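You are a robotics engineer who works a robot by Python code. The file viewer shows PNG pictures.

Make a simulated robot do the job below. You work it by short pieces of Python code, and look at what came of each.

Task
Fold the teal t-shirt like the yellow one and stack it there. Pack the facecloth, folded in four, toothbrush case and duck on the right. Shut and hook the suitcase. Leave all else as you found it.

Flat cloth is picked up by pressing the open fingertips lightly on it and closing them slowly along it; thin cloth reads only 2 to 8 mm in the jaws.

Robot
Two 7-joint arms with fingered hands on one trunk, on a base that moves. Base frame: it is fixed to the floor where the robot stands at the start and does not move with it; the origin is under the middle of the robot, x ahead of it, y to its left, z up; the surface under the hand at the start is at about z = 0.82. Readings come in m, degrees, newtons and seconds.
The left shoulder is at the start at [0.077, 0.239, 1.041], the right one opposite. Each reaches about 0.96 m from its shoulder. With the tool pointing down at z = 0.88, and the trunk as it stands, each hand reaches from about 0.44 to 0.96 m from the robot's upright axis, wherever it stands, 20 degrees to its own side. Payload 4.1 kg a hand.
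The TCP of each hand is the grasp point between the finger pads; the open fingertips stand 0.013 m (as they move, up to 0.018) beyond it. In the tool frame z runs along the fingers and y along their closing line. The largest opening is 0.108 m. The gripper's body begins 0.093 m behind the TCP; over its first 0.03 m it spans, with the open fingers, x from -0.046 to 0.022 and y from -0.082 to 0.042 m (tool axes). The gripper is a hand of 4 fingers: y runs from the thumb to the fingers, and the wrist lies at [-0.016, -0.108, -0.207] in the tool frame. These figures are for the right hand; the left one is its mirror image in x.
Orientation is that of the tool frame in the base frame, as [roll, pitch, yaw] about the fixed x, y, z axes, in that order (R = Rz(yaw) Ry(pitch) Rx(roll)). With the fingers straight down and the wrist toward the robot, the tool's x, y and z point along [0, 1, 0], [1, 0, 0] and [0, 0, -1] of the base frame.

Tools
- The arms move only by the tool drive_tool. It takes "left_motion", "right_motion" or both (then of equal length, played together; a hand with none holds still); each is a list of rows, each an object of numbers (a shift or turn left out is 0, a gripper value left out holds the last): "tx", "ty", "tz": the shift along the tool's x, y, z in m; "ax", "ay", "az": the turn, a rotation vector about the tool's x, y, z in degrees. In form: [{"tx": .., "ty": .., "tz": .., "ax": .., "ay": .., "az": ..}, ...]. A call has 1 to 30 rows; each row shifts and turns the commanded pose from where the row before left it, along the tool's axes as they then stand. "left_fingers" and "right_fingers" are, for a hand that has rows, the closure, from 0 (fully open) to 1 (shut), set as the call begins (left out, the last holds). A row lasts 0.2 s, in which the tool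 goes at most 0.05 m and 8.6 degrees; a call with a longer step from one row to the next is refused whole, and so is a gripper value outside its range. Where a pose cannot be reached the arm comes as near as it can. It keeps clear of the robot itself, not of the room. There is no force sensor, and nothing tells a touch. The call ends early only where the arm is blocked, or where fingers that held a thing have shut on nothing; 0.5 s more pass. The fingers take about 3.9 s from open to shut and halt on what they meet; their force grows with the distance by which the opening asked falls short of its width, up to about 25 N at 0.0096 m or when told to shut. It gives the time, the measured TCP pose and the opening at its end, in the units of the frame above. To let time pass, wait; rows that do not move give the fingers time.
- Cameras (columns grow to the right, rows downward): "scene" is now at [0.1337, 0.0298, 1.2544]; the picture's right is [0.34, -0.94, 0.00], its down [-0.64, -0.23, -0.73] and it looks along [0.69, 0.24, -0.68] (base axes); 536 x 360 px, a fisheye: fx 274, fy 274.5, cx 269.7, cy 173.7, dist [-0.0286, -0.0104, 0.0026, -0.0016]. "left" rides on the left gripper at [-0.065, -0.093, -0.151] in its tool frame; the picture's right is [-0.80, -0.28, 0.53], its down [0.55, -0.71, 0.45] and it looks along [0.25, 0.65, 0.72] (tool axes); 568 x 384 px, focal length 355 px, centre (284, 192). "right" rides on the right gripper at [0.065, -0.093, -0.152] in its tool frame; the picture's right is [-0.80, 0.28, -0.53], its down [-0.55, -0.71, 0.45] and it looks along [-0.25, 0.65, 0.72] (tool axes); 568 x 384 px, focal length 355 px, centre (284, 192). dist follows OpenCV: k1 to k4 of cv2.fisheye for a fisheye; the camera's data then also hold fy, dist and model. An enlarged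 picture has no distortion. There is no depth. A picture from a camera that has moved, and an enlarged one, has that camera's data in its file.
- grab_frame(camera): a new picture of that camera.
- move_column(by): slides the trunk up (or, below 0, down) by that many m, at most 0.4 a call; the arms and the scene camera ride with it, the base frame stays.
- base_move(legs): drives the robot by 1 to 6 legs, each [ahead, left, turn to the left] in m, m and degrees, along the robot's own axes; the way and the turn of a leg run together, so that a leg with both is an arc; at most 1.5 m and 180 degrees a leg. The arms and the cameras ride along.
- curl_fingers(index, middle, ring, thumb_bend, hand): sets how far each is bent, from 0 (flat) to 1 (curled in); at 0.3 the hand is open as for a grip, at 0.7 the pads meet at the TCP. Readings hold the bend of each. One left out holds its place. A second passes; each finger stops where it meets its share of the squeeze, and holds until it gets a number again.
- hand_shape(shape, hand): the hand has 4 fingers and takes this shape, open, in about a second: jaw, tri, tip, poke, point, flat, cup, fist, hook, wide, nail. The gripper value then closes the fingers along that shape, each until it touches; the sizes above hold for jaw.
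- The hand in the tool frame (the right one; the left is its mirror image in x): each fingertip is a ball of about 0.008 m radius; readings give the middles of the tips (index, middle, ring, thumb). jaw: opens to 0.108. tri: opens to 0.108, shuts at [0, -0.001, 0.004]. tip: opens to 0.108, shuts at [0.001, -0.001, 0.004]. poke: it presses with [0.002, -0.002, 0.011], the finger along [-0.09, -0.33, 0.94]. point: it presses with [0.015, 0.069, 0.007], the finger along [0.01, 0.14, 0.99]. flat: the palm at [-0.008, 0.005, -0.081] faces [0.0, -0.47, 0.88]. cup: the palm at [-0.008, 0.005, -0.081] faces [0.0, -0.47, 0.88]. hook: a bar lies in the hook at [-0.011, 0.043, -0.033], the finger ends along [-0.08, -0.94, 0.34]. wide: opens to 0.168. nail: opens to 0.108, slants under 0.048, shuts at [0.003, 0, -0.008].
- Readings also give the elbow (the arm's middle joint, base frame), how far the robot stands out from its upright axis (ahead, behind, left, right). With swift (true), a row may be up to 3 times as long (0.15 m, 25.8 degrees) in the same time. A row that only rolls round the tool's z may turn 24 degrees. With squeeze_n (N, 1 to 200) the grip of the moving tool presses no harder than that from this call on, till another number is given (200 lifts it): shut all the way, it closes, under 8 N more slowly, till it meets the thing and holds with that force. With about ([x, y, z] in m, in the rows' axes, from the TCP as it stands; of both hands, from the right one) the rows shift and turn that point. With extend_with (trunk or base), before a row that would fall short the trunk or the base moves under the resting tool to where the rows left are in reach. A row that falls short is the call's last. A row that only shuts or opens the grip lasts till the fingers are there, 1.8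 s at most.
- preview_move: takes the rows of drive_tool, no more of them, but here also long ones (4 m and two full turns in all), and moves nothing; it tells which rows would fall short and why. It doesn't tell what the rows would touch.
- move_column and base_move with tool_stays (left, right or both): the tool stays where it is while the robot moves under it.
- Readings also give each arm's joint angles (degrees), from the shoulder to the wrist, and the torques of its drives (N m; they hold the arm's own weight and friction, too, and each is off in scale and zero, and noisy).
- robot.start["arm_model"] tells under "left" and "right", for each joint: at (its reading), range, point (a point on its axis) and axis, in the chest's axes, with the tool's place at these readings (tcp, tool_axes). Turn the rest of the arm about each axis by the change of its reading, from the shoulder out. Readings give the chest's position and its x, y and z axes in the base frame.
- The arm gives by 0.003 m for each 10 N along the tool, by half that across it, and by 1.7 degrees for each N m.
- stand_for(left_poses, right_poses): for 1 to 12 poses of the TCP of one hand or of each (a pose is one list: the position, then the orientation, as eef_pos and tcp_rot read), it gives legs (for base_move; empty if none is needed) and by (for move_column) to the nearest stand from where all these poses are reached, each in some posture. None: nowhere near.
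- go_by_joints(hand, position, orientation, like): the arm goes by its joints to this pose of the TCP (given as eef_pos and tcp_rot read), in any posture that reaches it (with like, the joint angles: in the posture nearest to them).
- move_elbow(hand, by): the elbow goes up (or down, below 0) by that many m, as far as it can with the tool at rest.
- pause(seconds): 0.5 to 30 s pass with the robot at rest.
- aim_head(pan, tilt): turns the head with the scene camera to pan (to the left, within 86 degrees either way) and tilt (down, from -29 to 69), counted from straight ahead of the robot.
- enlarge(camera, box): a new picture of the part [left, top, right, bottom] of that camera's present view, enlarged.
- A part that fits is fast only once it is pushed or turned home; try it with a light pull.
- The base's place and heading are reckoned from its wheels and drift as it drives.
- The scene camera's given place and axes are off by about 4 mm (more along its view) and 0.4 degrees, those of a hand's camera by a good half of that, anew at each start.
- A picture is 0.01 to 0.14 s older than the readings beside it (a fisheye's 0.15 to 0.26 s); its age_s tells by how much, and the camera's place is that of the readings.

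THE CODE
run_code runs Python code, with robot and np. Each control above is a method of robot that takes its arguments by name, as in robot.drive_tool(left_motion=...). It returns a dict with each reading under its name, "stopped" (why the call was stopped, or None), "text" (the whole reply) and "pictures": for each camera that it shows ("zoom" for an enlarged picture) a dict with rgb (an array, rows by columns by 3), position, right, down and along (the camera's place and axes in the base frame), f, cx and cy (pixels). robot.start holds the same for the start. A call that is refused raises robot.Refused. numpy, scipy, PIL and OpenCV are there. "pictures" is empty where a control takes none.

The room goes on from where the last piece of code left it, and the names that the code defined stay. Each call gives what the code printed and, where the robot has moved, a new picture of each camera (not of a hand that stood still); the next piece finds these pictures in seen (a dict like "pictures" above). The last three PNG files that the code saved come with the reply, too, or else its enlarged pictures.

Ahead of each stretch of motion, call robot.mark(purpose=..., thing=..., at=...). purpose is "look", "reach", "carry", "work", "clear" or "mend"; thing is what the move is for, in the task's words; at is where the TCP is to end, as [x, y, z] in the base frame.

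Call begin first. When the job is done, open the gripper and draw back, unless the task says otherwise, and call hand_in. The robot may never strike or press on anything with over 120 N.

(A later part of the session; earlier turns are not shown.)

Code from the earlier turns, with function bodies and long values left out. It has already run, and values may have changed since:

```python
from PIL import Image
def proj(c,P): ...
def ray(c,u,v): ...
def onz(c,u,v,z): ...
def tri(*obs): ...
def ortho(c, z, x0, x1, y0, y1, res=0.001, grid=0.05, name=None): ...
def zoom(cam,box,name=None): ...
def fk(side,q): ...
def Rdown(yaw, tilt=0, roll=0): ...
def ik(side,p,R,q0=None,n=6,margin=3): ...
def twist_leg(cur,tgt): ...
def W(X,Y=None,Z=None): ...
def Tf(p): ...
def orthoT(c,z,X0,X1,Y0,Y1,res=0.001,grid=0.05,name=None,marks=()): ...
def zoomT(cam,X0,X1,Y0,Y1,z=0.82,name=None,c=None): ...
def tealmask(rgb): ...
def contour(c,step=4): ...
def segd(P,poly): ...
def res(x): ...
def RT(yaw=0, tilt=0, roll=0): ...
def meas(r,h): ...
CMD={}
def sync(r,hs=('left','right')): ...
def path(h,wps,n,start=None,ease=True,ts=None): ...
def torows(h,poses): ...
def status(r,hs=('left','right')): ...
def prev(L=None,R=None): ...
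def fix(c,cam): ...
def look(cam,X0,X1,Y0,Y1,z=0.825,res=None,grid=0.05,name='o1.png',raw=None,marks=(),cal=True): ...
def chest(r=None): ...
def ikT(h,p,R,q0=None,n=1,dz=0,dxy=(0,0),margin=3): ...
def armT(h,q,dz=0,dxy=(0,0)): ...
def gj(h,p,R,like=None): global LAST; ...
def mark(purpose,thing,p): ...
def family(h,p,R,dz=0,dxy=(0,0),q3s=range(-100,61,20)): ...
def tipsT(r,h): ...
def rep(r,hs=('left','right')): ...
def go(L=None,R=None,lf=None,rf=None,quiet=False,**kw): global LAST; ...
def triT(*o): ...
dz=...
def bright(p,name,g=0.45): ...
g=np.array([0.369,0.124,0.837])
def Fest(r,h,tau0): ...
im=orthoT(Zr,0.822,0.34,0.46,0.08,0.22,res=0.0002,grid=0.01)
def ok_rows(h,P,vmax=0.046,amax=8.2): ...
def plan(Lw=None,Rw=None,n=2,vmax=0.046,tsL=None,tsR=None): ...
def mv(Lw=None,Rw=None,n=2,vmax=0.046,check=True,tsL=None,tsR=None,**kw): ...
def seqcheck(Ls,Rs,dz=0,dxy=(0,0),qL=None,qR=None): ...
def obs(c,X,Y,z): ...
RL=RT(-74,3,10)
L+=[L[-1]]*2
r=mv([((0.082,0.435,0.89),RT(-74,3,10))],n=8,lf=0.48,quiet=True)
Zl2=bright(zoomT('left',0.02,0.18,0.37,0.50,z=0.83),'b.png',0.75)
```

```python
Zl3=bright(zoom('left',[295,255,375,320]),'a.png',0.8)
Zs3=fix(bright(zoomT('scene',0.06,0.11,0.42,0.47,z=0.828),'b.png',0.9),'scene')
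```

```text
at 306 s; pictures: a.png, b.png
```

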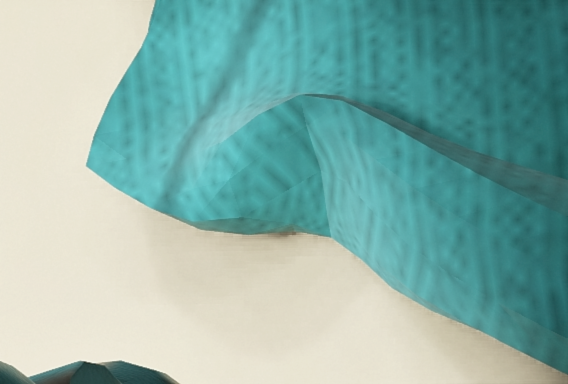

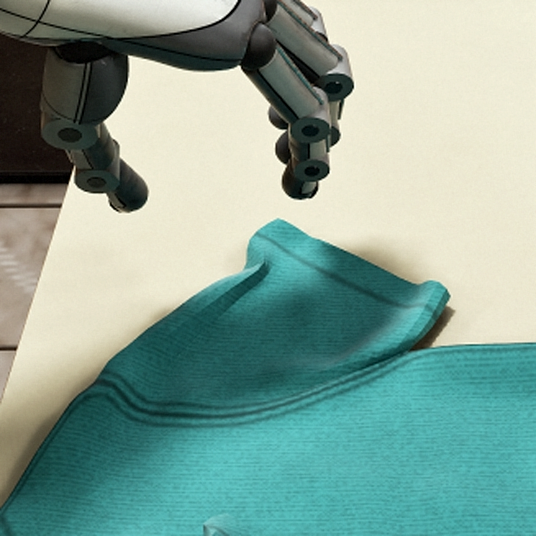

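```python
print('corner',triT((Zl3,87,165),(Zs3,279,219)),'peak',triT((Zl3,303,95),(Zs3,268,259)),'dip',triT((Zl3,150,35),(Zs3,310,238)),'stitch',triT((Zl3,163,213),(Zs3,256,234)))
print('notch',Tf(onz(Zl3,330,238,0.821)),Tf(onz(Zl3,200,228,0.821)))
print('under',triT((Zl2,235,56),(Zs3,450,297)),triT((Zl2,232,70),(Zs3,432,280)))
```

```text
corner (array([0.0942, 0.4728, 0.8306]), [0.0014, 0.0014]) peak (array([0.0934, 0.4419, 0.8321]), [0.0001, 0.0001]) dip (array([0.1092, 0.4647, 0.8263]), [0.0015, 0.0015]) stitch (array([0.0853, 0.4619, 0.8311]), [0.0015, 0.0015])
notch [0.08134509 0.44823442 0.821     ] [0.08709155 0.46590378 0.821     ]
under (array([0.1786, 0.4248, 0.8289]), [0.003, 0.003]) (array([0.1697, 0.4283, 0.8329]), [0.0005, 0.0005])
at 306 s; pictures: none, as the robot has not moved
```

```python
mark('mend','teal t-shirt far sleeve',(0.088,0.442,0.835))
r=robot.move_column(by=-0.07,tool_stays='both'); LAST=r; status(r); sync(r)
RL=RT(-103,-1,1)
r=mv([((0.112,0.436,0.865),RL),((0.112,0.436,0.838),RL)],lf=0.52,quiet=True); rep(r,['left']); print(tipsT(r,'left').round(4))
dz=0.8310-tipsT(r,'left')[:2,2].mean()
g=CMD['left'][0]+[0,0,dz]
r=go(L=path('left',[(g,RL)],2),quiet=True); rep(r,['left']); print(tipsT(r,'left').round(4))
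bright(zoom('left',[190,130,440,384]),'a.png',0.75);
```

```text
t 307.7 stopped None chest 1.17
  left T [0.0809 0.4346 0.8906] err [-1.1 -0.4  0.6] rot [ 0.  0. -0.] w 0.0562 elbow [-0.12  0.07  1.21] q [88.0, 45.2, -120.2, 54.5, -3.5, 40.2, 81.3]
  right T [0.3853 0.3707 0.9006] err [0.3 0.7 0.6] rot [ 0.1 -0.1  0. ] w 0.041 elbow [0.67 0.06 1.06] q [61.5, 39.6, -59.1, 97.5, 42.5, -78.4, 62.4]
Traceback (most recent call last):
  File "code109", line 5, in <module>
    r=mv([((0.112,0.436,0.865),RL),((0.112,0.436,0.838),RL)],lf=0.52,quiet=True); rep(r,['left']); print(tipsT(r,'left').round(4))
  File "code85", line 17, in mv
    if 'every row' not in t: raise RuntimeError(t)
                             ^^^^^^^^^^^^^^^^^^^^^
RuntimeError: left hand would fall short: row 4, 5, 6 (row 4: joint 3 at its end (1 is at the shoulder); short by 0.009 m and 6.0 degrees; no clear posture reaches the last pose from here; it does with the base 0.1 m ahead and 0.0 to the left; it does with the tool turned by [27.0, 14.0, 0.0] degrees about the base axes; with extend_with the robot looks for a place from which the rows are in reach)
left fingertips at the last pose, as now bent (base frame): [[0.651, 0.317, 0.833], [0.657, 0.335, 0.833], [0.662, 0.352, 0.837], [0.586, 0.351, 0.835]]
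at 308 s; pictures: scene
```

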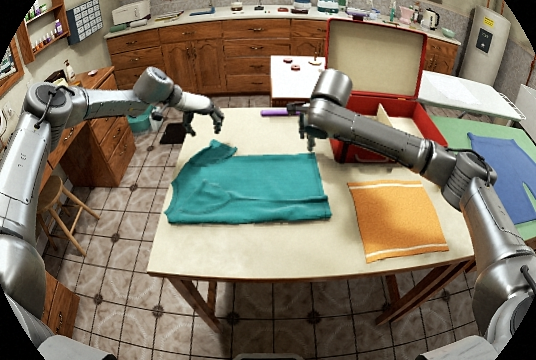

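```python
for p,R in [((0.112,0.436,0.835),RT(-100,-1,1)),((0.0,0.43,0.845),RT(-92,8,6)),((-0.08,0.43,0.845),RT(-88,12,8))]:
    e,q=ikT('left',p,R,LAST['left_joint angles'],dxy=(0,0.055)); print(round(e,4),q.round(0))
r=robot.base_move(legs=[[0.055,0,0]],tool_stays='both'); LAST=r; print(r['stopped'],Tf(r['robot x, y, heading'][:2]+[0])); status(r); sync(r)
RL=RT(-100,-1,1)
prev(L=path('left',[((0.112,0.436,0.865),RL),((0.112,0.436,0.835),RL)],6))
Zl2=zoomT('left',0.02,0.18,0.37,0.50,z=0.83)
orthoT(Zl2,0.828,0.02,0.20,0.36,0.52,res=0.00025,grid=0.01,name='o1.png');
```

```text
0.0 [  83.   32. -126.   35.   -3.   68.   68.]
0.0 [  78.   47. -118.   42.    0.   66.   59.]
0.0 [  72.   49. -118.   31.    7.   76.   53.]
None [ 0.2768537 -0.3086451  0.       ]
t 309.9 stopped None chest 1.17
  left T [0.0811 0.4355 0.8898] err [ 0.1  0.9 -0.8] rot [0. 0. 0.] w 0.0562 elbow [-0.16  0.1   1.24] q [90.1, 53.4, -119.7, 72.4, -8.3, 30.5, 83.5]
  right T [0.3855 0.3714 0.9   ] err [ 0.2  0.7 -0.6] rot [-0.1  0.   0.1] w 0.041 elbow [0.7  0.09 1.05] q [57.6, 42.6, -58.4, 109.6, 39.9, -83.8, 67.9]
every row is in reach
left fingertips at the last pose, as now bent (base frame): [[0.652, 0.319, 0.83], [0.657, 0.338, 0.831], [0.662, 0.355, 0.835], [0.586, 0.349, 0.833]]
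at 310 s; pictures: scene, o1.png
```

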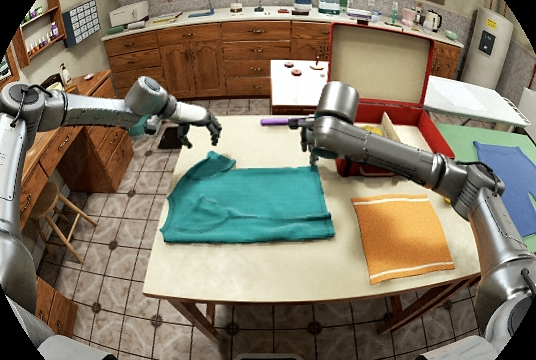

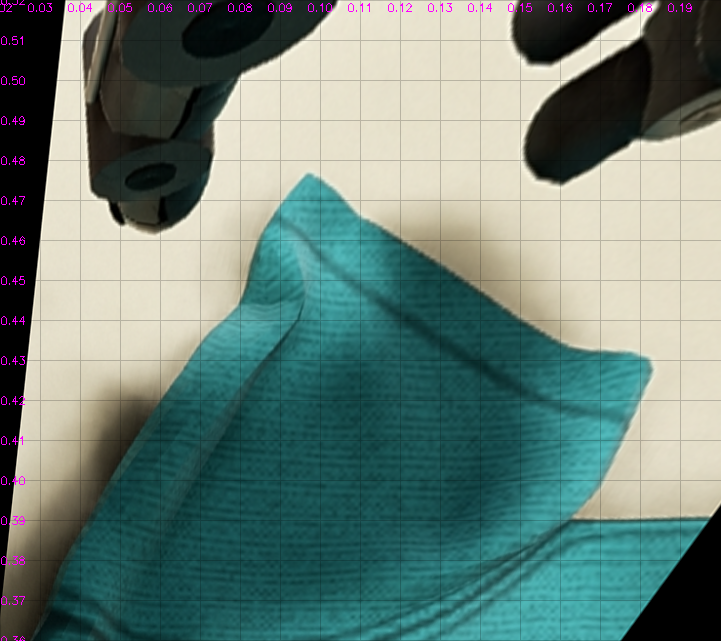

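```python
r=mv([((0.109,0.435,0.865),RL),((0.109,0.435,0.8375),RL)],lf=0.52,quiet=True); rep(r,['left']); print(tipsT(r,'left').round(4))
dz=0.8308-tipsT(r,'left')[:2,2].mean()
g=CMD['left'][0]+[0,0,dz]
r=go(L=path('left',[(g,RL)],2),quiet=True); rep(r,['left']); t=tipsT(r,'left'); print(t.round(4))
bright(zoom('left',[190,130,440,384]),'a.png',0.75)
d=np.array([0.985,-0.174,0])
r=go(L=path('left',[(g-0.0135*d,RL)],5,ease=False),lf=0.77,quiet=True); rep(r,['left']); print(tipsT(r,'left').round(4))
bright(zoom('left',[190,130,440,384]),'b.png',0.75); zoomT('scene',0.04,0.18,0.40,0.48,z=0.83,name='c.png');
```

```text
left z 0.8374 err [ 0.5  0.1 -0.1] tips [-0.0079, 0.0336, 0.0042] [0.0035, -0.0344, 0.0027] tipz [0.8327 0.8351] w 0.0518 tq [19.61, 9.61, 3.65, -4.64, 0.85, 0.29, 0.01]
[[0.1412 0.4215 0.8327]
 [0.1446 0.4398 0.833 ]
 [0.1484 0.4562 0.8376]
 [0.0762 0.4446 0.8351]]
left z 0.8362 err [0.7 0.9 0.8] tips [-0.0079, 0.0336, 0.0042] [0.0035, -0.0344, 0.0027] tipz [0.8315 0.834 ] w 0.0518 tq [19.04, 9.09, 3.49, -5.01, 0.92, 0.28, -0.04]
[[0.1414 0.4223 0.8315]
 [0.1448 0.4406 0.8318]
 [0.1486 0.457  0.8364]
 [0.0764 0.4454 0.834 ]]
left z 0.8361 err [0.9 0.8 0.7] tips [-0.0079, 0.0133, 0.0018] [-0.0004, -0.0094, -0.0006] tipz [0.834  0.8368] w 0.0213 tq [19.22, 9.75, 3.33, -4.65, 0.84, 0.34, 0.03]
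[[0.1083 0.4281 0.834 ]
 [0.1145 0.4455 0.8331]
 [0.1155 0.4623 0.8363]
 [0.0873 0.4394 0.8368]]
at 314 s; pictures: scene, left, a.png, b.png, c.png
```

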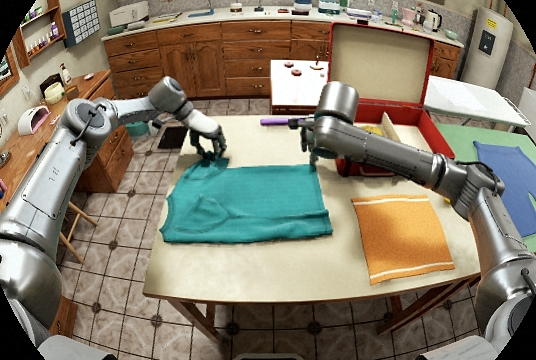

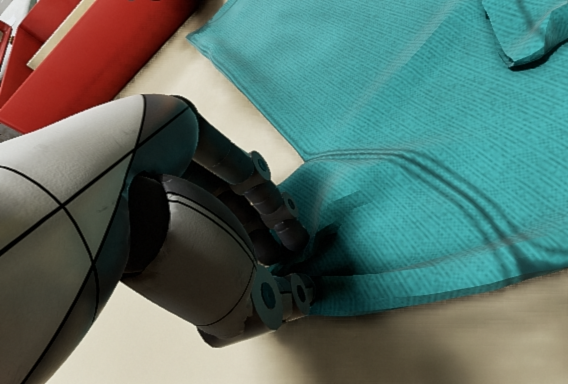

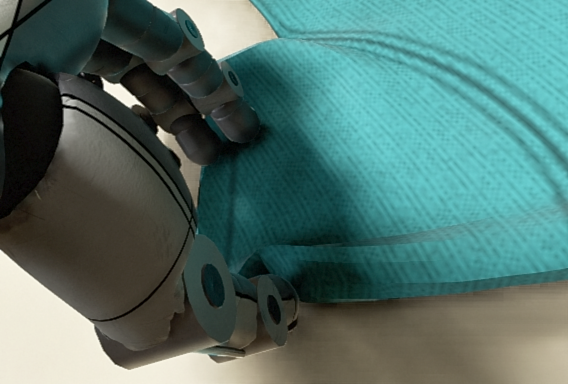

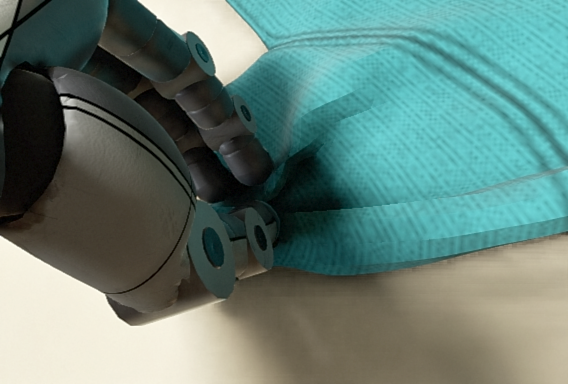

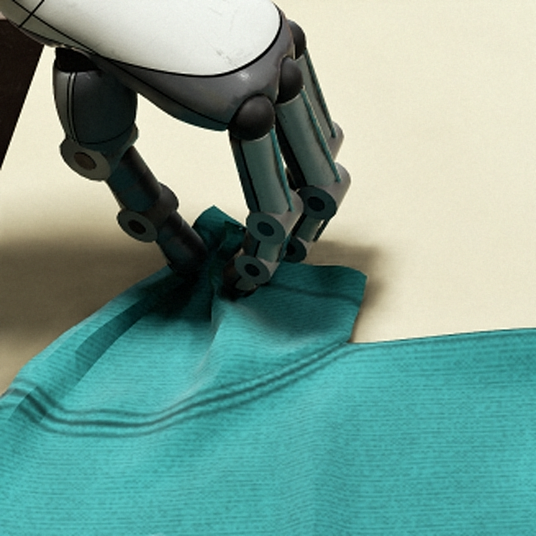

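```python
g2=g-0.024*d+[0,0,0.001]
L=path('left',[(g2,RL)],4,ease=False); L+=[L[-1]]*2
r=go(L=L,lf=1.0,squeeze_n=200,quiet=True); rep(r,['left'])
bright(zoom('left',[200,170,400,350]),'a.png',0.7)
mark('mend','teal t-shirt far sleeve snagged on the table',(0.05,0.44,0.846))
r=mv([((0.08,0.44,0.846),RT(-98,2,2)),((0.045,0.44,0.847),RT(-96,6,3))],n=6,quiet=True); rep(r,['left'])
bright(zoom('left',[200,170,400,350]),'b.png',0.7); zoomT('scene',0.0,0.18,0.38,0.48,z=0.83,name='c.png');
```

```text
left z 0.8371 err [0.4 1.1 0.7] tips [-0.0063, 0.0084, 0.0041] [-0.0032, 0.001, -0.0006] tipz [0.8328 0.8376] w 0.0041 tq [19.37, 9.9, 3.07, -4.89, 0.85, 0.24, 0.0]
left z 0.8477 err [0.1 1.  0.7] tips [-0.0132, 0.007, 0.004] [-0.004, 0.0048, -0.0027] tipz [0.8438 0.8507] w 0.0 tq [18.69, 10.76, 3.35, -4.66, 0.97, 0.38, 0.05]
at 318 s; pictures: scene, left, a.png, b.png, c.png
```

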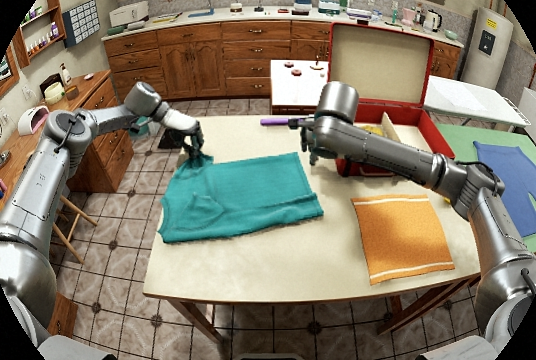

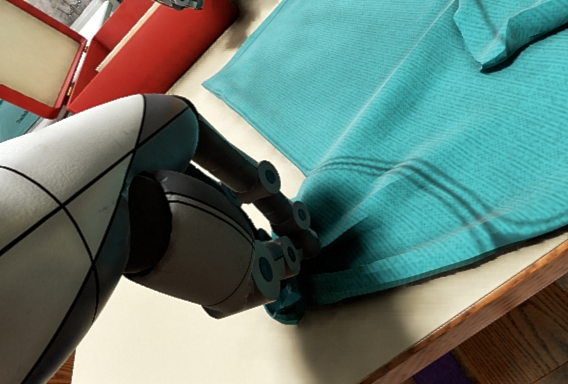

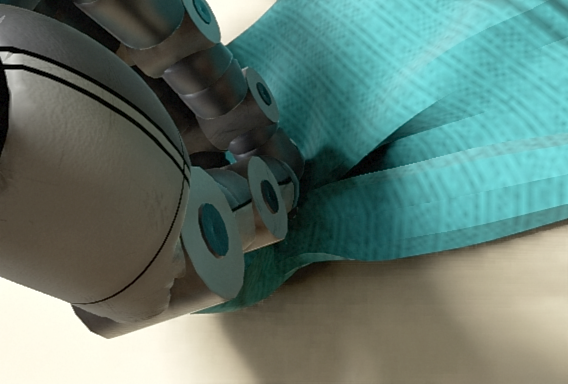

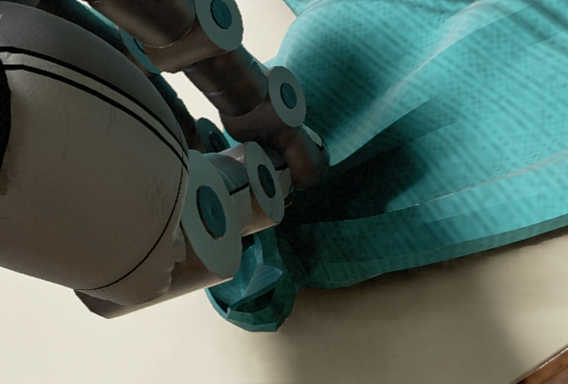

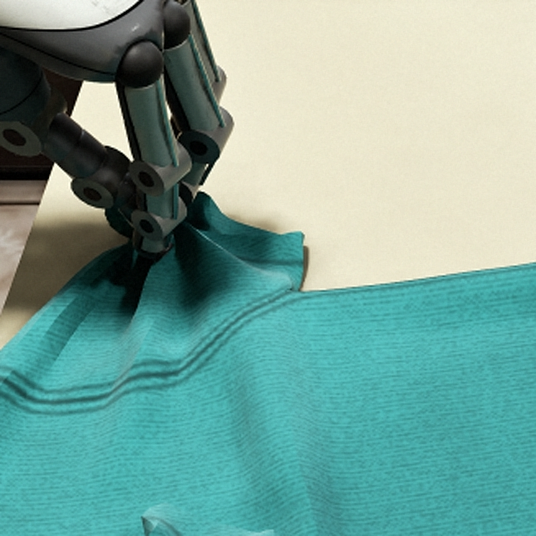

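```python
Zs=look('scene',-0.08,0.5,0.05,0.55,z=0.828,res=0.0007,grid=0.05,name='o1.png')
```

```text
at 318 s; pictures: o1.png
```

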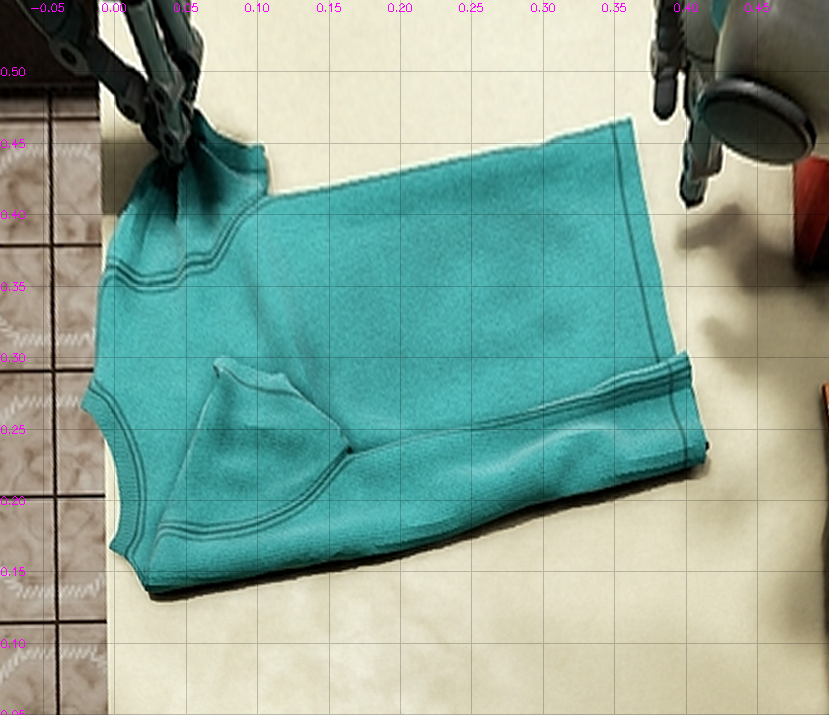

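```python
O=np.array([0.025,0.135]); U=np.array([0.976,0.216]); V=np.array([-0.216,0.976])
def S(u,v,z): p=O+u*U+v*V; return np.array([p[0],p[1],z])
mark('work','teal t-shirt: fold far side in',S(0.10,0.18,0.935))
RR=RT(14,-3)
r=mv([(S(0.09,0.275,0.875),RT(-90,3,6)),(S(0.10,0.18,0.935),RT(-80,0,18))],[(S(0.345,0.235,0.895),RR)],n=9,rf=0.6,quiet=True); rep(r,['left'])
Zr=bright(zoomT('right',0.2,0.38,0.36,0.48,z=0.835),'b.png',0.75); Zs1=fix(zoomT('scene',0.0,0.48,0.1,0.5,z=0.84,name='c.png'),'scene')
Zl=bright(zoomT('left',0.15,0.38,0.36,0.48,z=0.835),'a.png',0.75)
```

```text
left z 0.9356 err [0.  0.4 0.6] tips [-0.01, 0.0036, 0.0044] [-0.0021, -0.0069, 0.0005] tipz [0.9284 0.9345] w 0.0016 tq [14.19, 3.66, 6.3, -2.58, 0.51, -0.38, 0.05]
at 321 s; pictures: scene, right, left, b.png, c.png, a.png
```

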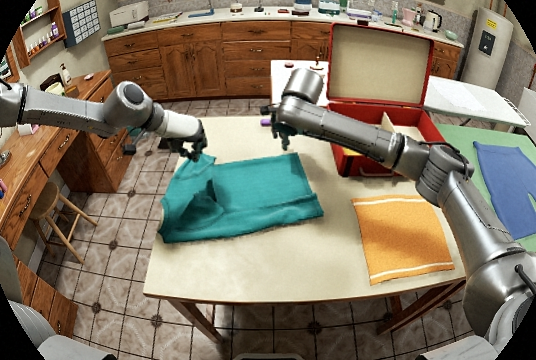

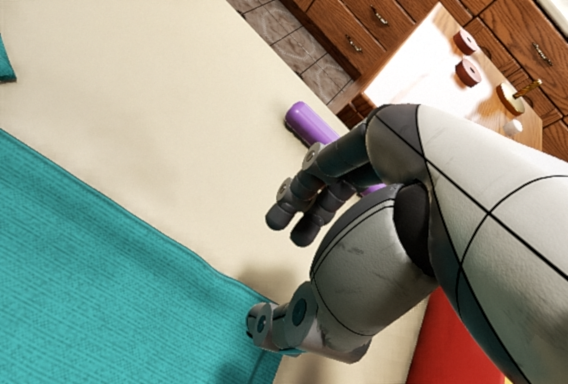

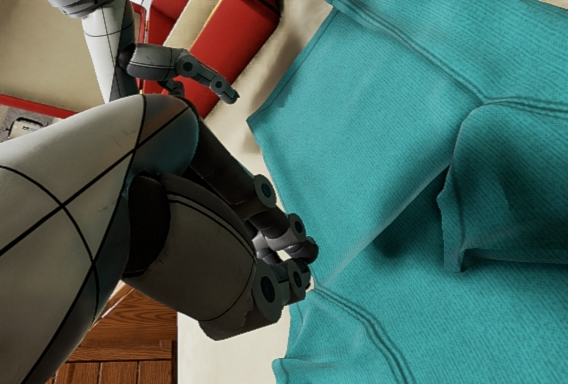

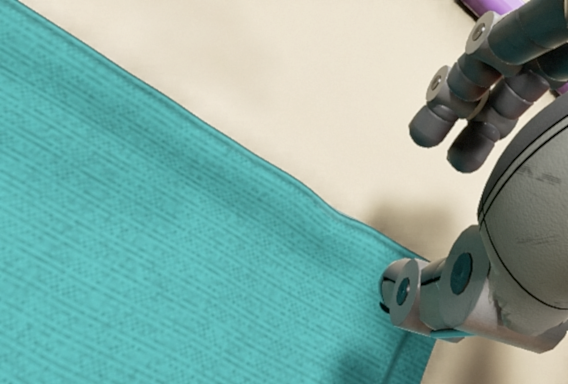

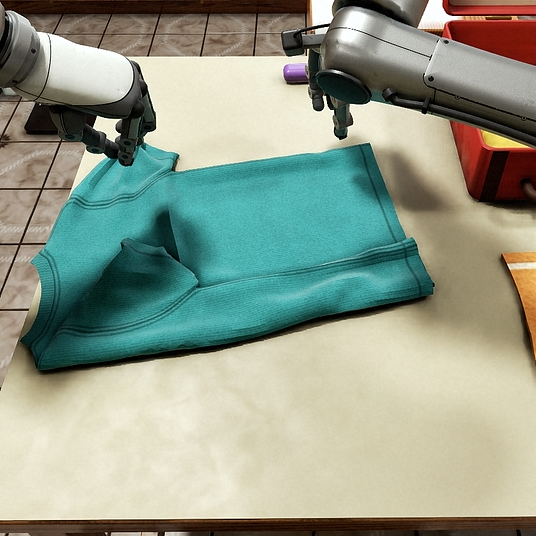

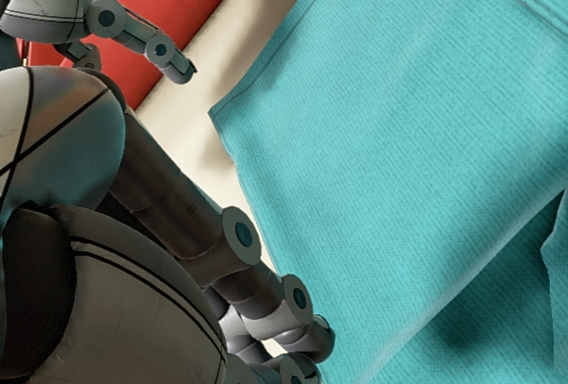

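```python
mark('mend','teal t-shirt far sleeve',(0.03,0.43,0.895))
r=mv([((0.025,0.425,0.897),RT(-78,3,8))],n=8,lf=0.5,quiet=True)
Zl2=bright(zoomT('left',-0.02,0.12,0.37,0.50,z=0.83),'b.png',0.75)
Zs3=fix(bright(zoomT('scene',-0.01,0.11,0.38,0.48,z=0.828),'a.png',0.9),'scene')
orthoT(Zl2,0.828,-0.04,0.14,0.35,0.51,res=0.00025,grid=0.01,name='o1.png');
```

```text
at 323 s; pictures: scene, left, b.png, a.png, o1.png
```

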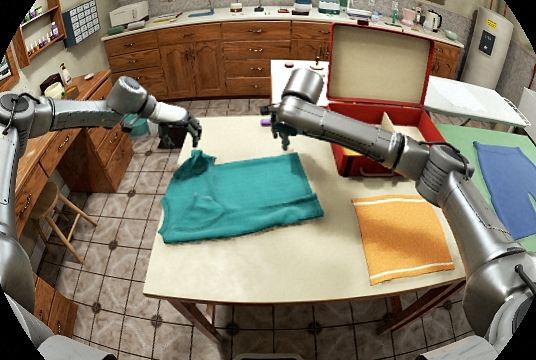

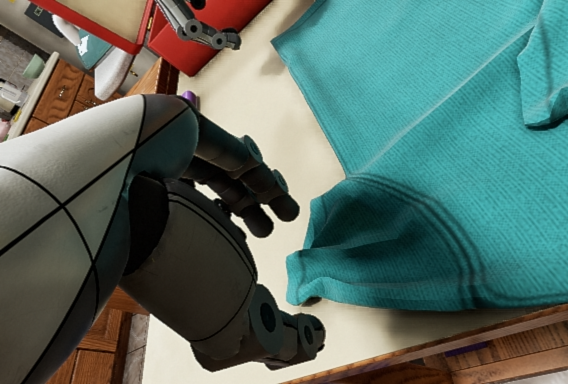

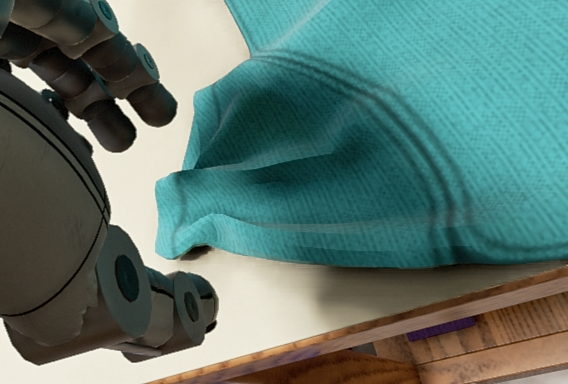

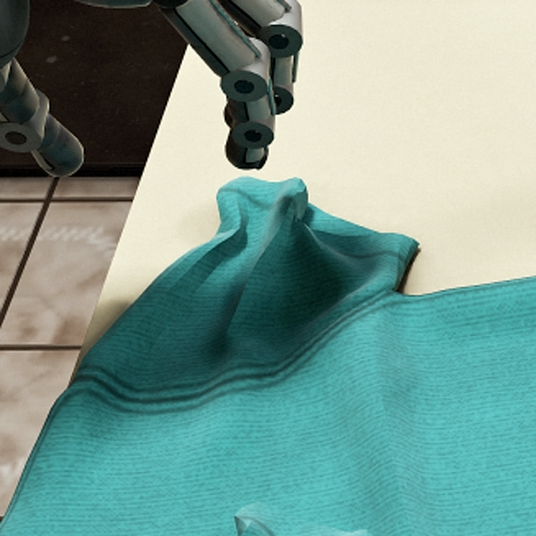

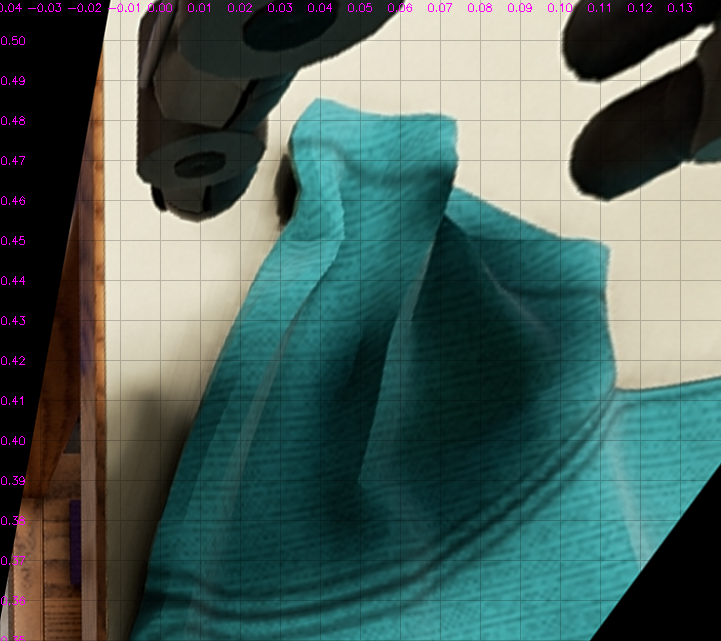

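```python
print(triT((Zl2,157,182),(Zs3,303,181)),triT((Zl2,165,257),(Zs3,236,180)))
mark('mend','teal t-shirt far sleeve',(0.045,0.447,0.838))
RL=RT(-88,0,3)
r=mv([((0.052,0.447,0.868),RL),((0.052,0.447,0.8385),RL)],n=6,lf=0.5,quiet=True); rep(r,['left']); print(tipsT(r,'left').round(4))
L=path('left',[((0.038,0.448,0.839),RL)],10,ease=False); L+=[L[-1]]*2
r=go(L=L,lf=1.0,squeeze_n=200,quiet=True); rep(r,['left'])
bright(zoom('left',[200,170,400,350]),'a.png',0.7)
r=mv([((0.038,0.447,0.858),RL)],n=3,quiet=True); rep(r,['left'])
bright(zoom('left',[200,170,400,384]),'b.png',0.7); zoomT('scene',0.0,0.12,0.38,0.48,z=0.83,name='c.png');
```

```text
(array([0.0647, 0.4687, 0.8395]), [0.0015, 0.0015]) (array([0.033 , 0.4769, 0.8315]), [0.0002, 0.0002])
left z 0.8389 err [0.3 1.1 0.4] tips [-0.009, 0.0354, 0.0049] [0.0036, -0.035, 0.0033] tipz [0.8337 0.8357] w 0.0532 tq [19.02, 9.36, 4.18, -4.64, 0.89, 0.21, -0.01]
[[0.088  0.4406 0.8337]
 [0.087  0.4591 0.8354]
 [0.0871 0.4763 0.8397]
 [0.0172 0.4506 0.8357]]
left z 0.8393 err [-0.4  1.2  0.3] tips [-0.0103, 0.0026, 0.0051] [-0.002, -0.0093, 0.004] tipz [0.8337 0.8352] w 0.0 tq [18.8, 9.36, 3.69, -4.67, 0.83, 0.2, 0.0]
left z 0.8577 err [-0.1  0.6 -0.3] tips [-0.0096, 0.0018, 0.0038] [-0.002, -0.0093, 0.004] tipz [0.8534 0.8536] w 0.0 tq [18.66, 9.47, 4.19, -4.7, 0.91, 0.27, -0.02]
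at 330 s; pictures: scene, left, a.png, b.png, c.png
```

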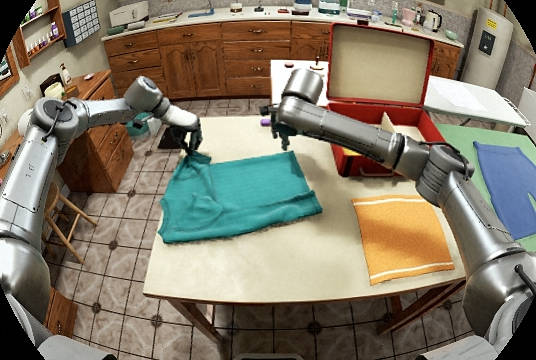

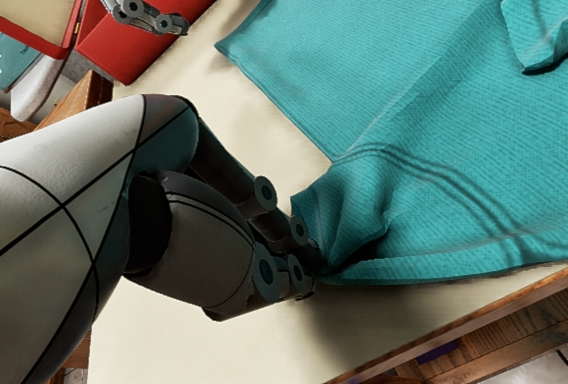

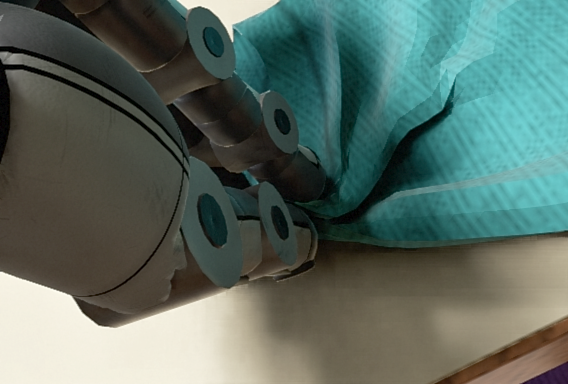

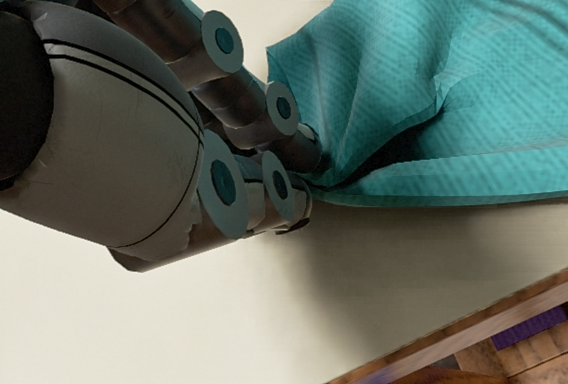

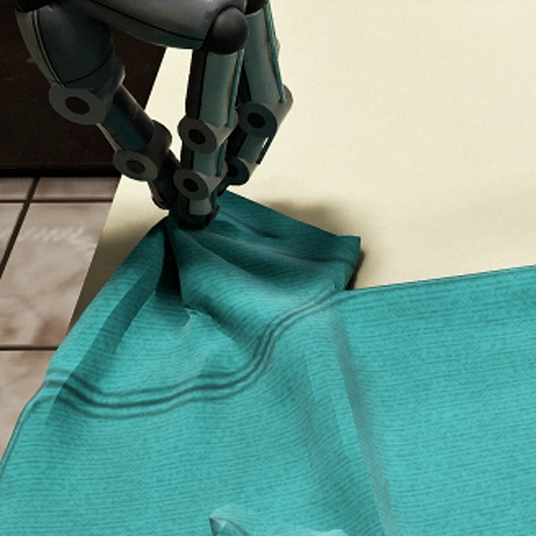

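```python
mark('work','teal t-shirt: fold far side in',(0.048,0.42,0.885))
r=mv([((0.048,0.425,0.885),RT(-86,0,8))],n=4,quiet=True); rep(r,['left'])
bright(zoom('left',[200,170,400,384]),'b.png',0.7); zoomT('scene',0.0,0.12,0.38,0.48,z=0.85,name='c.png');
```

```text
left z 0.885 err [-0.   0.9  0. ] tips [-0.0096, 0.0018, 0.0038] [-0.002, -0.0093, 0.004] tipz [0.8799 0.8807] w 0.0 tq [17.45, 7.91, 5.5, -4.05, 0.84, 0.15, -0.02]
at 332 s; pictures: scene, left, b.png, c.png
```

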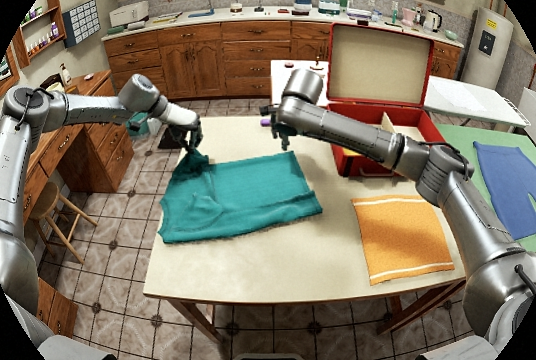

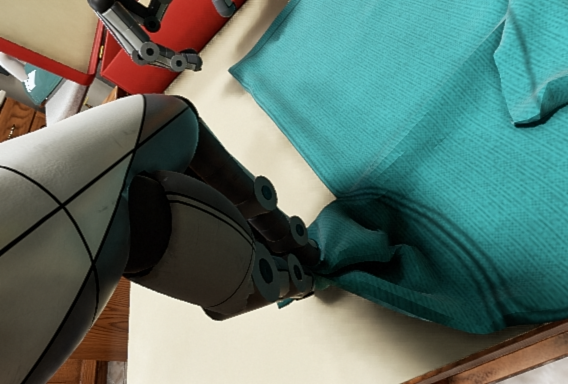

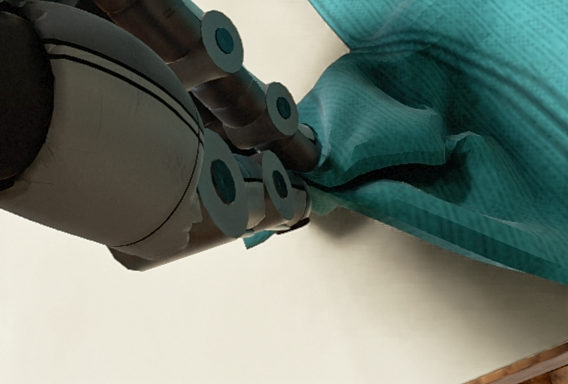

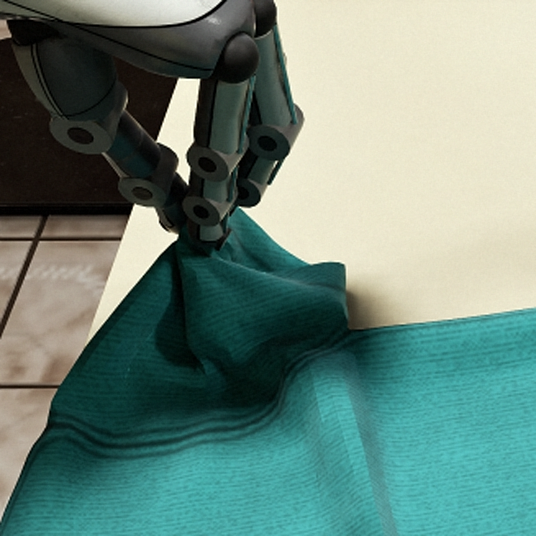

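```python
r=mv([(S(0.095,0.245,0.908),RT(-83,0,12))],n=4,quiet=True); rep(r,['left'])
bright(zoom('left',[200,130,450,384]),'a.png',0.7)
e=meas(r,'left')[0]-CMD['left'][0]
if e[2]>-0.001 and e[1]<0.002:
    mark('work','teal t-shirt: fold far side in',S(0.10,0.17,0.935))
    r=mv([(S(0.10,0.17,0.935),RT(-80,0,18))],n=5,quiet=True); rep(r,['left'])
Zr=bright(zoomT('right',0.2,0.38,0.36,0.48,z=0.835),'b.png',0.75); Zs1=fix(zoomT('scene',0.0,0.48,0.1,0.5,z=0.84,name='c.png'),'scene')
```

```text
left z 0.9079 err [-0.6  0.3 -0.1] tips [-0.0096, 0.0018, 0.0038] [-0.002, -0.0093, 0.004] tipz [0.9022 0.9035] w 0.0 tq [16.09, 6.49, 6.38, -3.4, 0.7, 0.0, -0.01]
left z 0.9353 err [-0.4  0.1  0.3] tips [-0.0096, 0.0018, 0.0038] [-0.002, -0.0093, 0.004] tipz [0.9288 0.9308] w 0.0 tq [13.94, 4.21, 6.27, -2.5, 0.53, -0.21, -0.01]
at 337 s; pictures: scene, left, a.png, b.png, c.png
```

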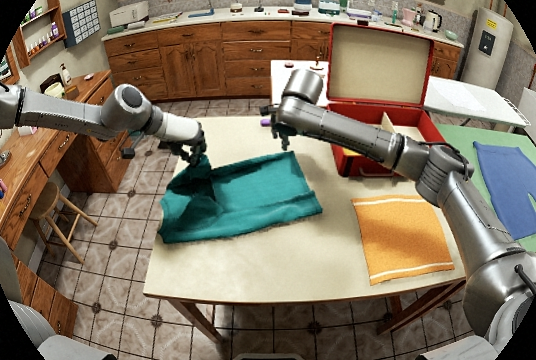

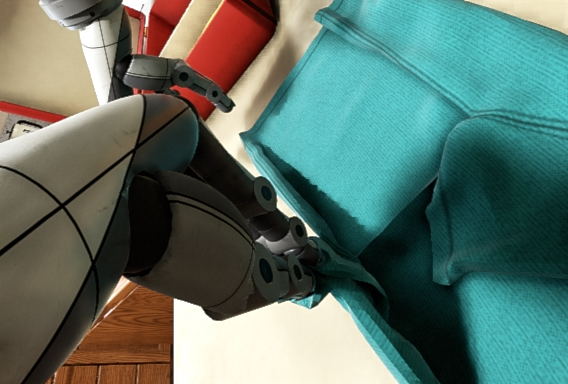

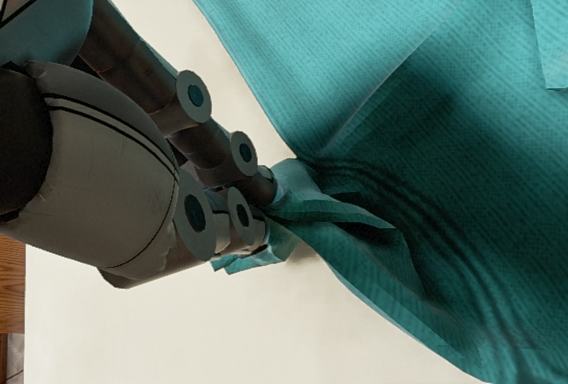

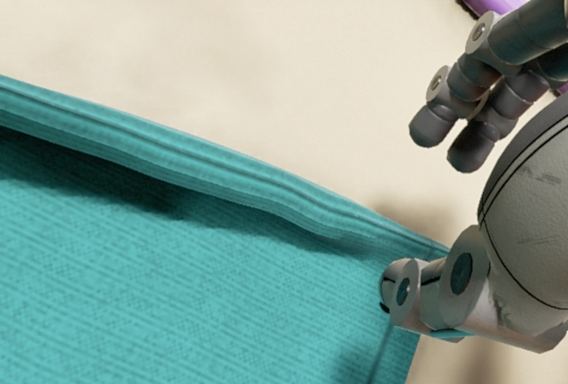

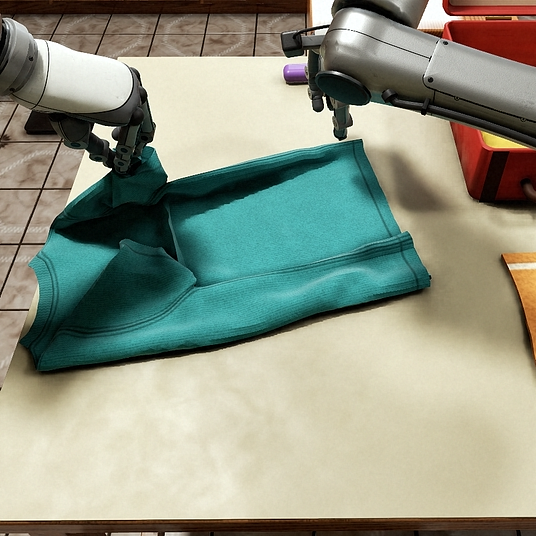

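```python
Zs2=fix(bright(zoomT('scene',0.22,0.38,0.39,0.48,z=0.84),'a.png',0.85),'scene')
for z in (0.835,0.845,0.855):
    a=orthoT(Zs2,z,0.2,0.38,0.39,0.49,res=0.0004,grid=0.02); b=orthoT(Zr,z,0.2,0.38,0.39,0.49,res=0.0004,grid=0.02)
    row=np.hstack([a,b]); im=row if z==0.835 else np.vstack([im,row])
Image.fromarray(im).save('o1.png')
```

```text
at 337 s; pictures: a.png, o1.png
```

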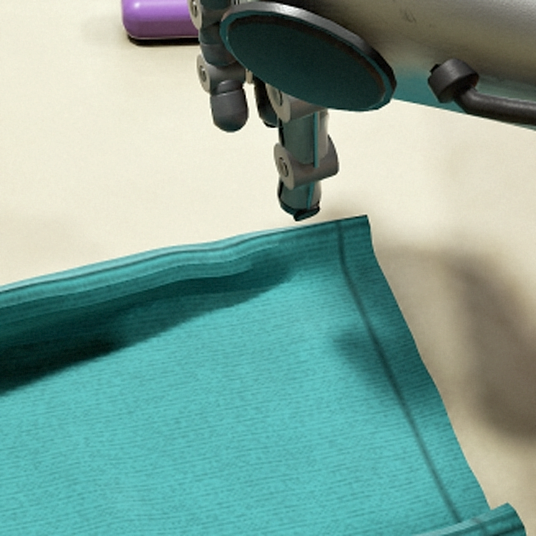

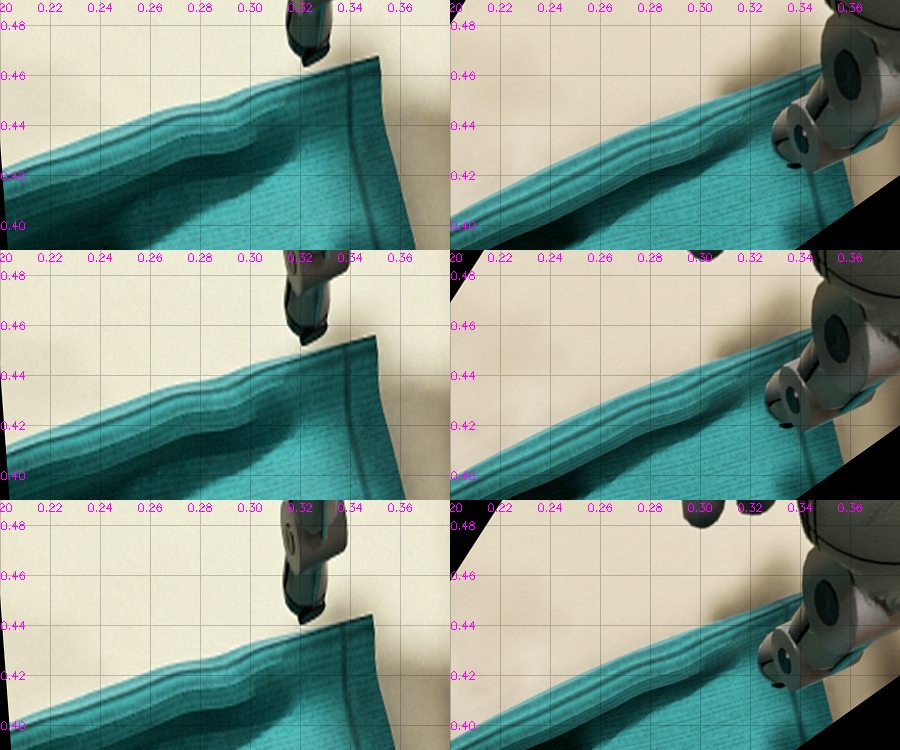

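```python
r=robot.grab_frame(camera='scene')
print(r['text'])
print(CMD)
```

```text
taken
{'left': (array([0.08588, 0.32252, 0.935  ]), array([[-8.28900371e-02,  9.96194698e-01, -2.69326057e-02],
       [ 9.47437459e-01,  8.71557427e-02,  3.07841091e-01],
       [ 3.09016994e-01, -5.55111512e-17, -9.51056516e-01]])), 'right': (array([0.31096, 0.43888, 0.895  ]), array([[-9.87688341e-01, -1.56220077e-01,  8.18714732e-03],
       [-1.56434465e-01,  9.86334748e-01, -5.16916138e-02],
       [ 8.67361738e-19, -5.23359562e-02, -9.98629535e-01]]))}
at 337 s; pictures: none, as the robot has not moved
```

```python
ps=look('scene',-0.05,0.5,0.05,0.6,z=0.825,name='o1.png',raw='raw1.png')
pr=robot.grab_frame(camera='right')['pictures']['right']
pl=robot.grab_frame(camera='left')['pictures']['left']
Image.fromarray(np.hstack([pl['rgb'],pr['rgb']])).resize((1704,576)).save('hands.png')
```

```text
at 337 s; pictures: raw1.png, o1.png, hands.png
```

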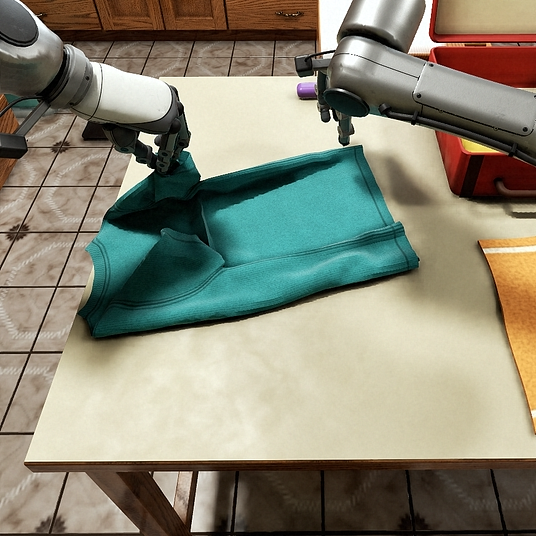

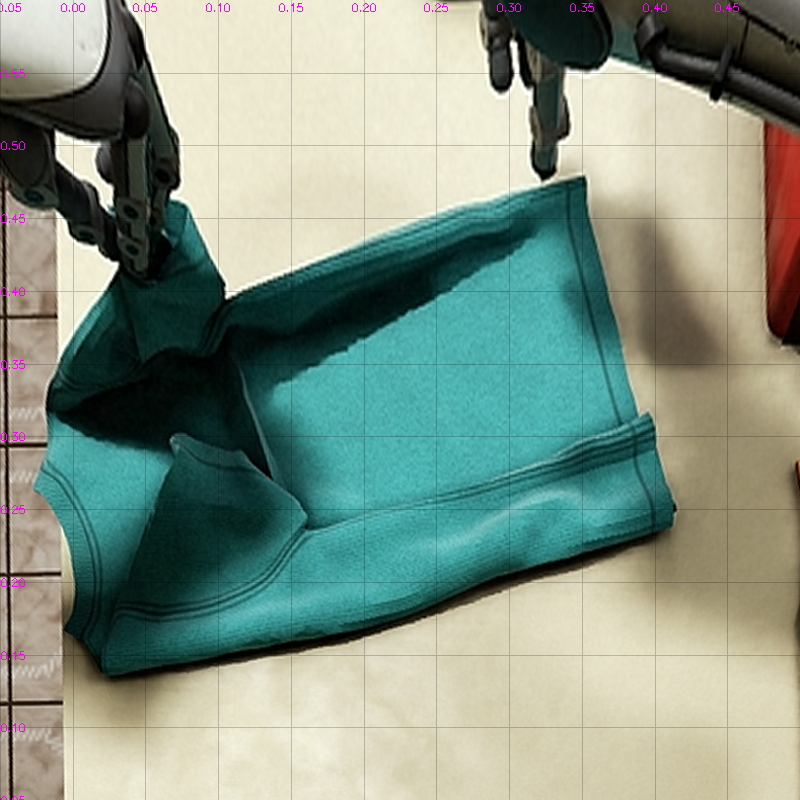

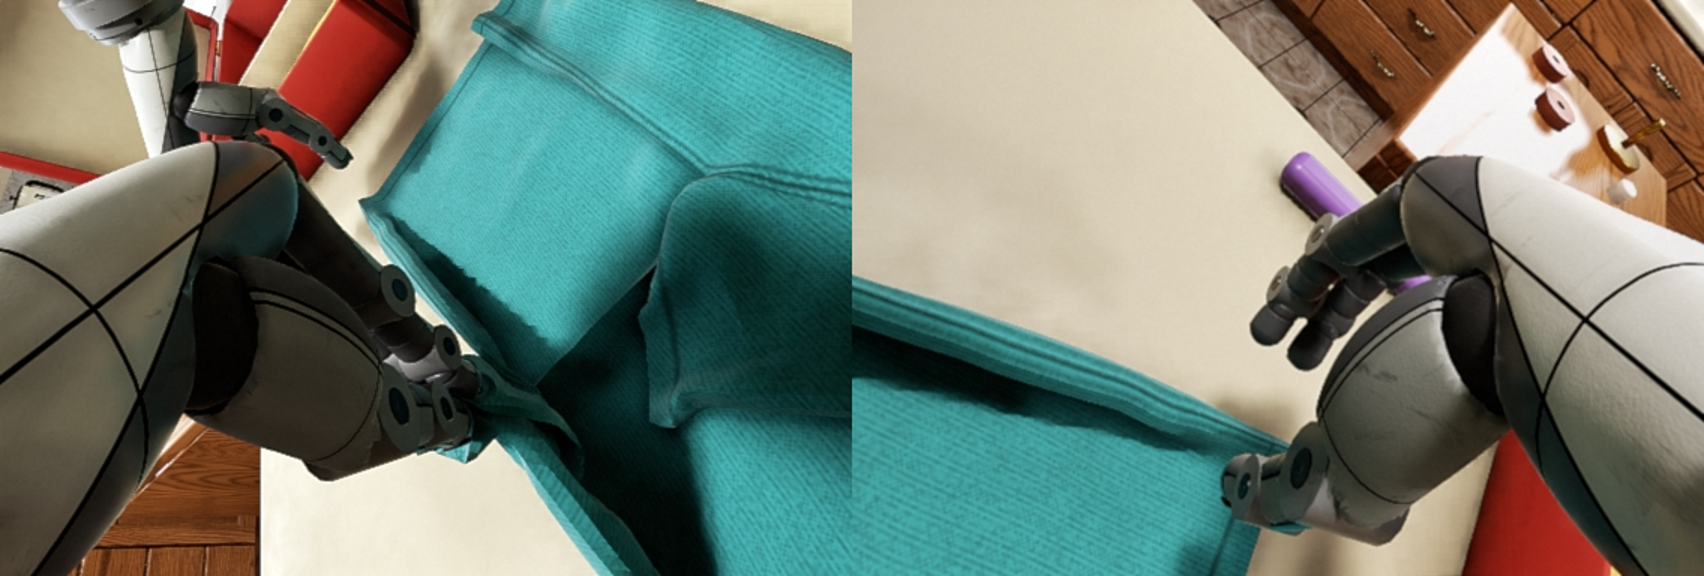

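```python
tgt=np.array([0.300,0.440,0.8385])
mark('reach','teal t-shirt',tgt)
r=mv(Rw=[(np.array([0.302,0.440,0.868]),RT(14,-3)),(tgt,RT(14,-3))],n=5)
rep(r)
print(tipsT(r,'right').round(4))
pr=robot.grab_frame(camera='right')['pictures']['right']
pl=robot.grab_frame(camera='left')['pictures']['left']
Image.fromarray(np.hstack([pl['rgb'],pr['rgb']])).resize((1704,576)).save('hands.png')
zoomT('scene',0.2,0.42,0.36,0.52,z=0.84,name='z1.png');
```

```text
t 338.3 stopped None chest 1.172
  right T [0.3    0.4398 0.839 ] err [ 0.  -0.2  0.5] rot [-0.  -0.1  0. ] w 0.0429 elbow [0.6  0.12 1.03] q [61.4, 27.9, -63.0, 84.9, 38.9, -69.7, 55.5]
left z 0.9352 err [-0.5  0.2  0.2] tips [-0.0096, 0.0018, 0.0038] [-0.002, -0.0093, 0.004] tipz [0.9286 0.9308] w 0.0 tq [14.22, 3.98, 6.17, -2.24, 0.46, -0.31, -0.01]
right z 0.839 err [ 0.  -0.2  0.5] tips [0.0093, 0.0291, 0.0034] [-0.0012, -0.0304, 0.0028] tipz [0.8341 0.8378] w 0.0429 tq [23.05, 6.17, 11.22, 4.57, -1.54, 0.68, 0.11]
[[0.284  0.4656 0.8341]
 [0.3021 0.4706 0.833 ]
 [0.3273 0.4421 0.8998]
 [0.3086 0.4105 0.8378]]
at 338 s; pictures: scene, right, hands.png, z1.png
```

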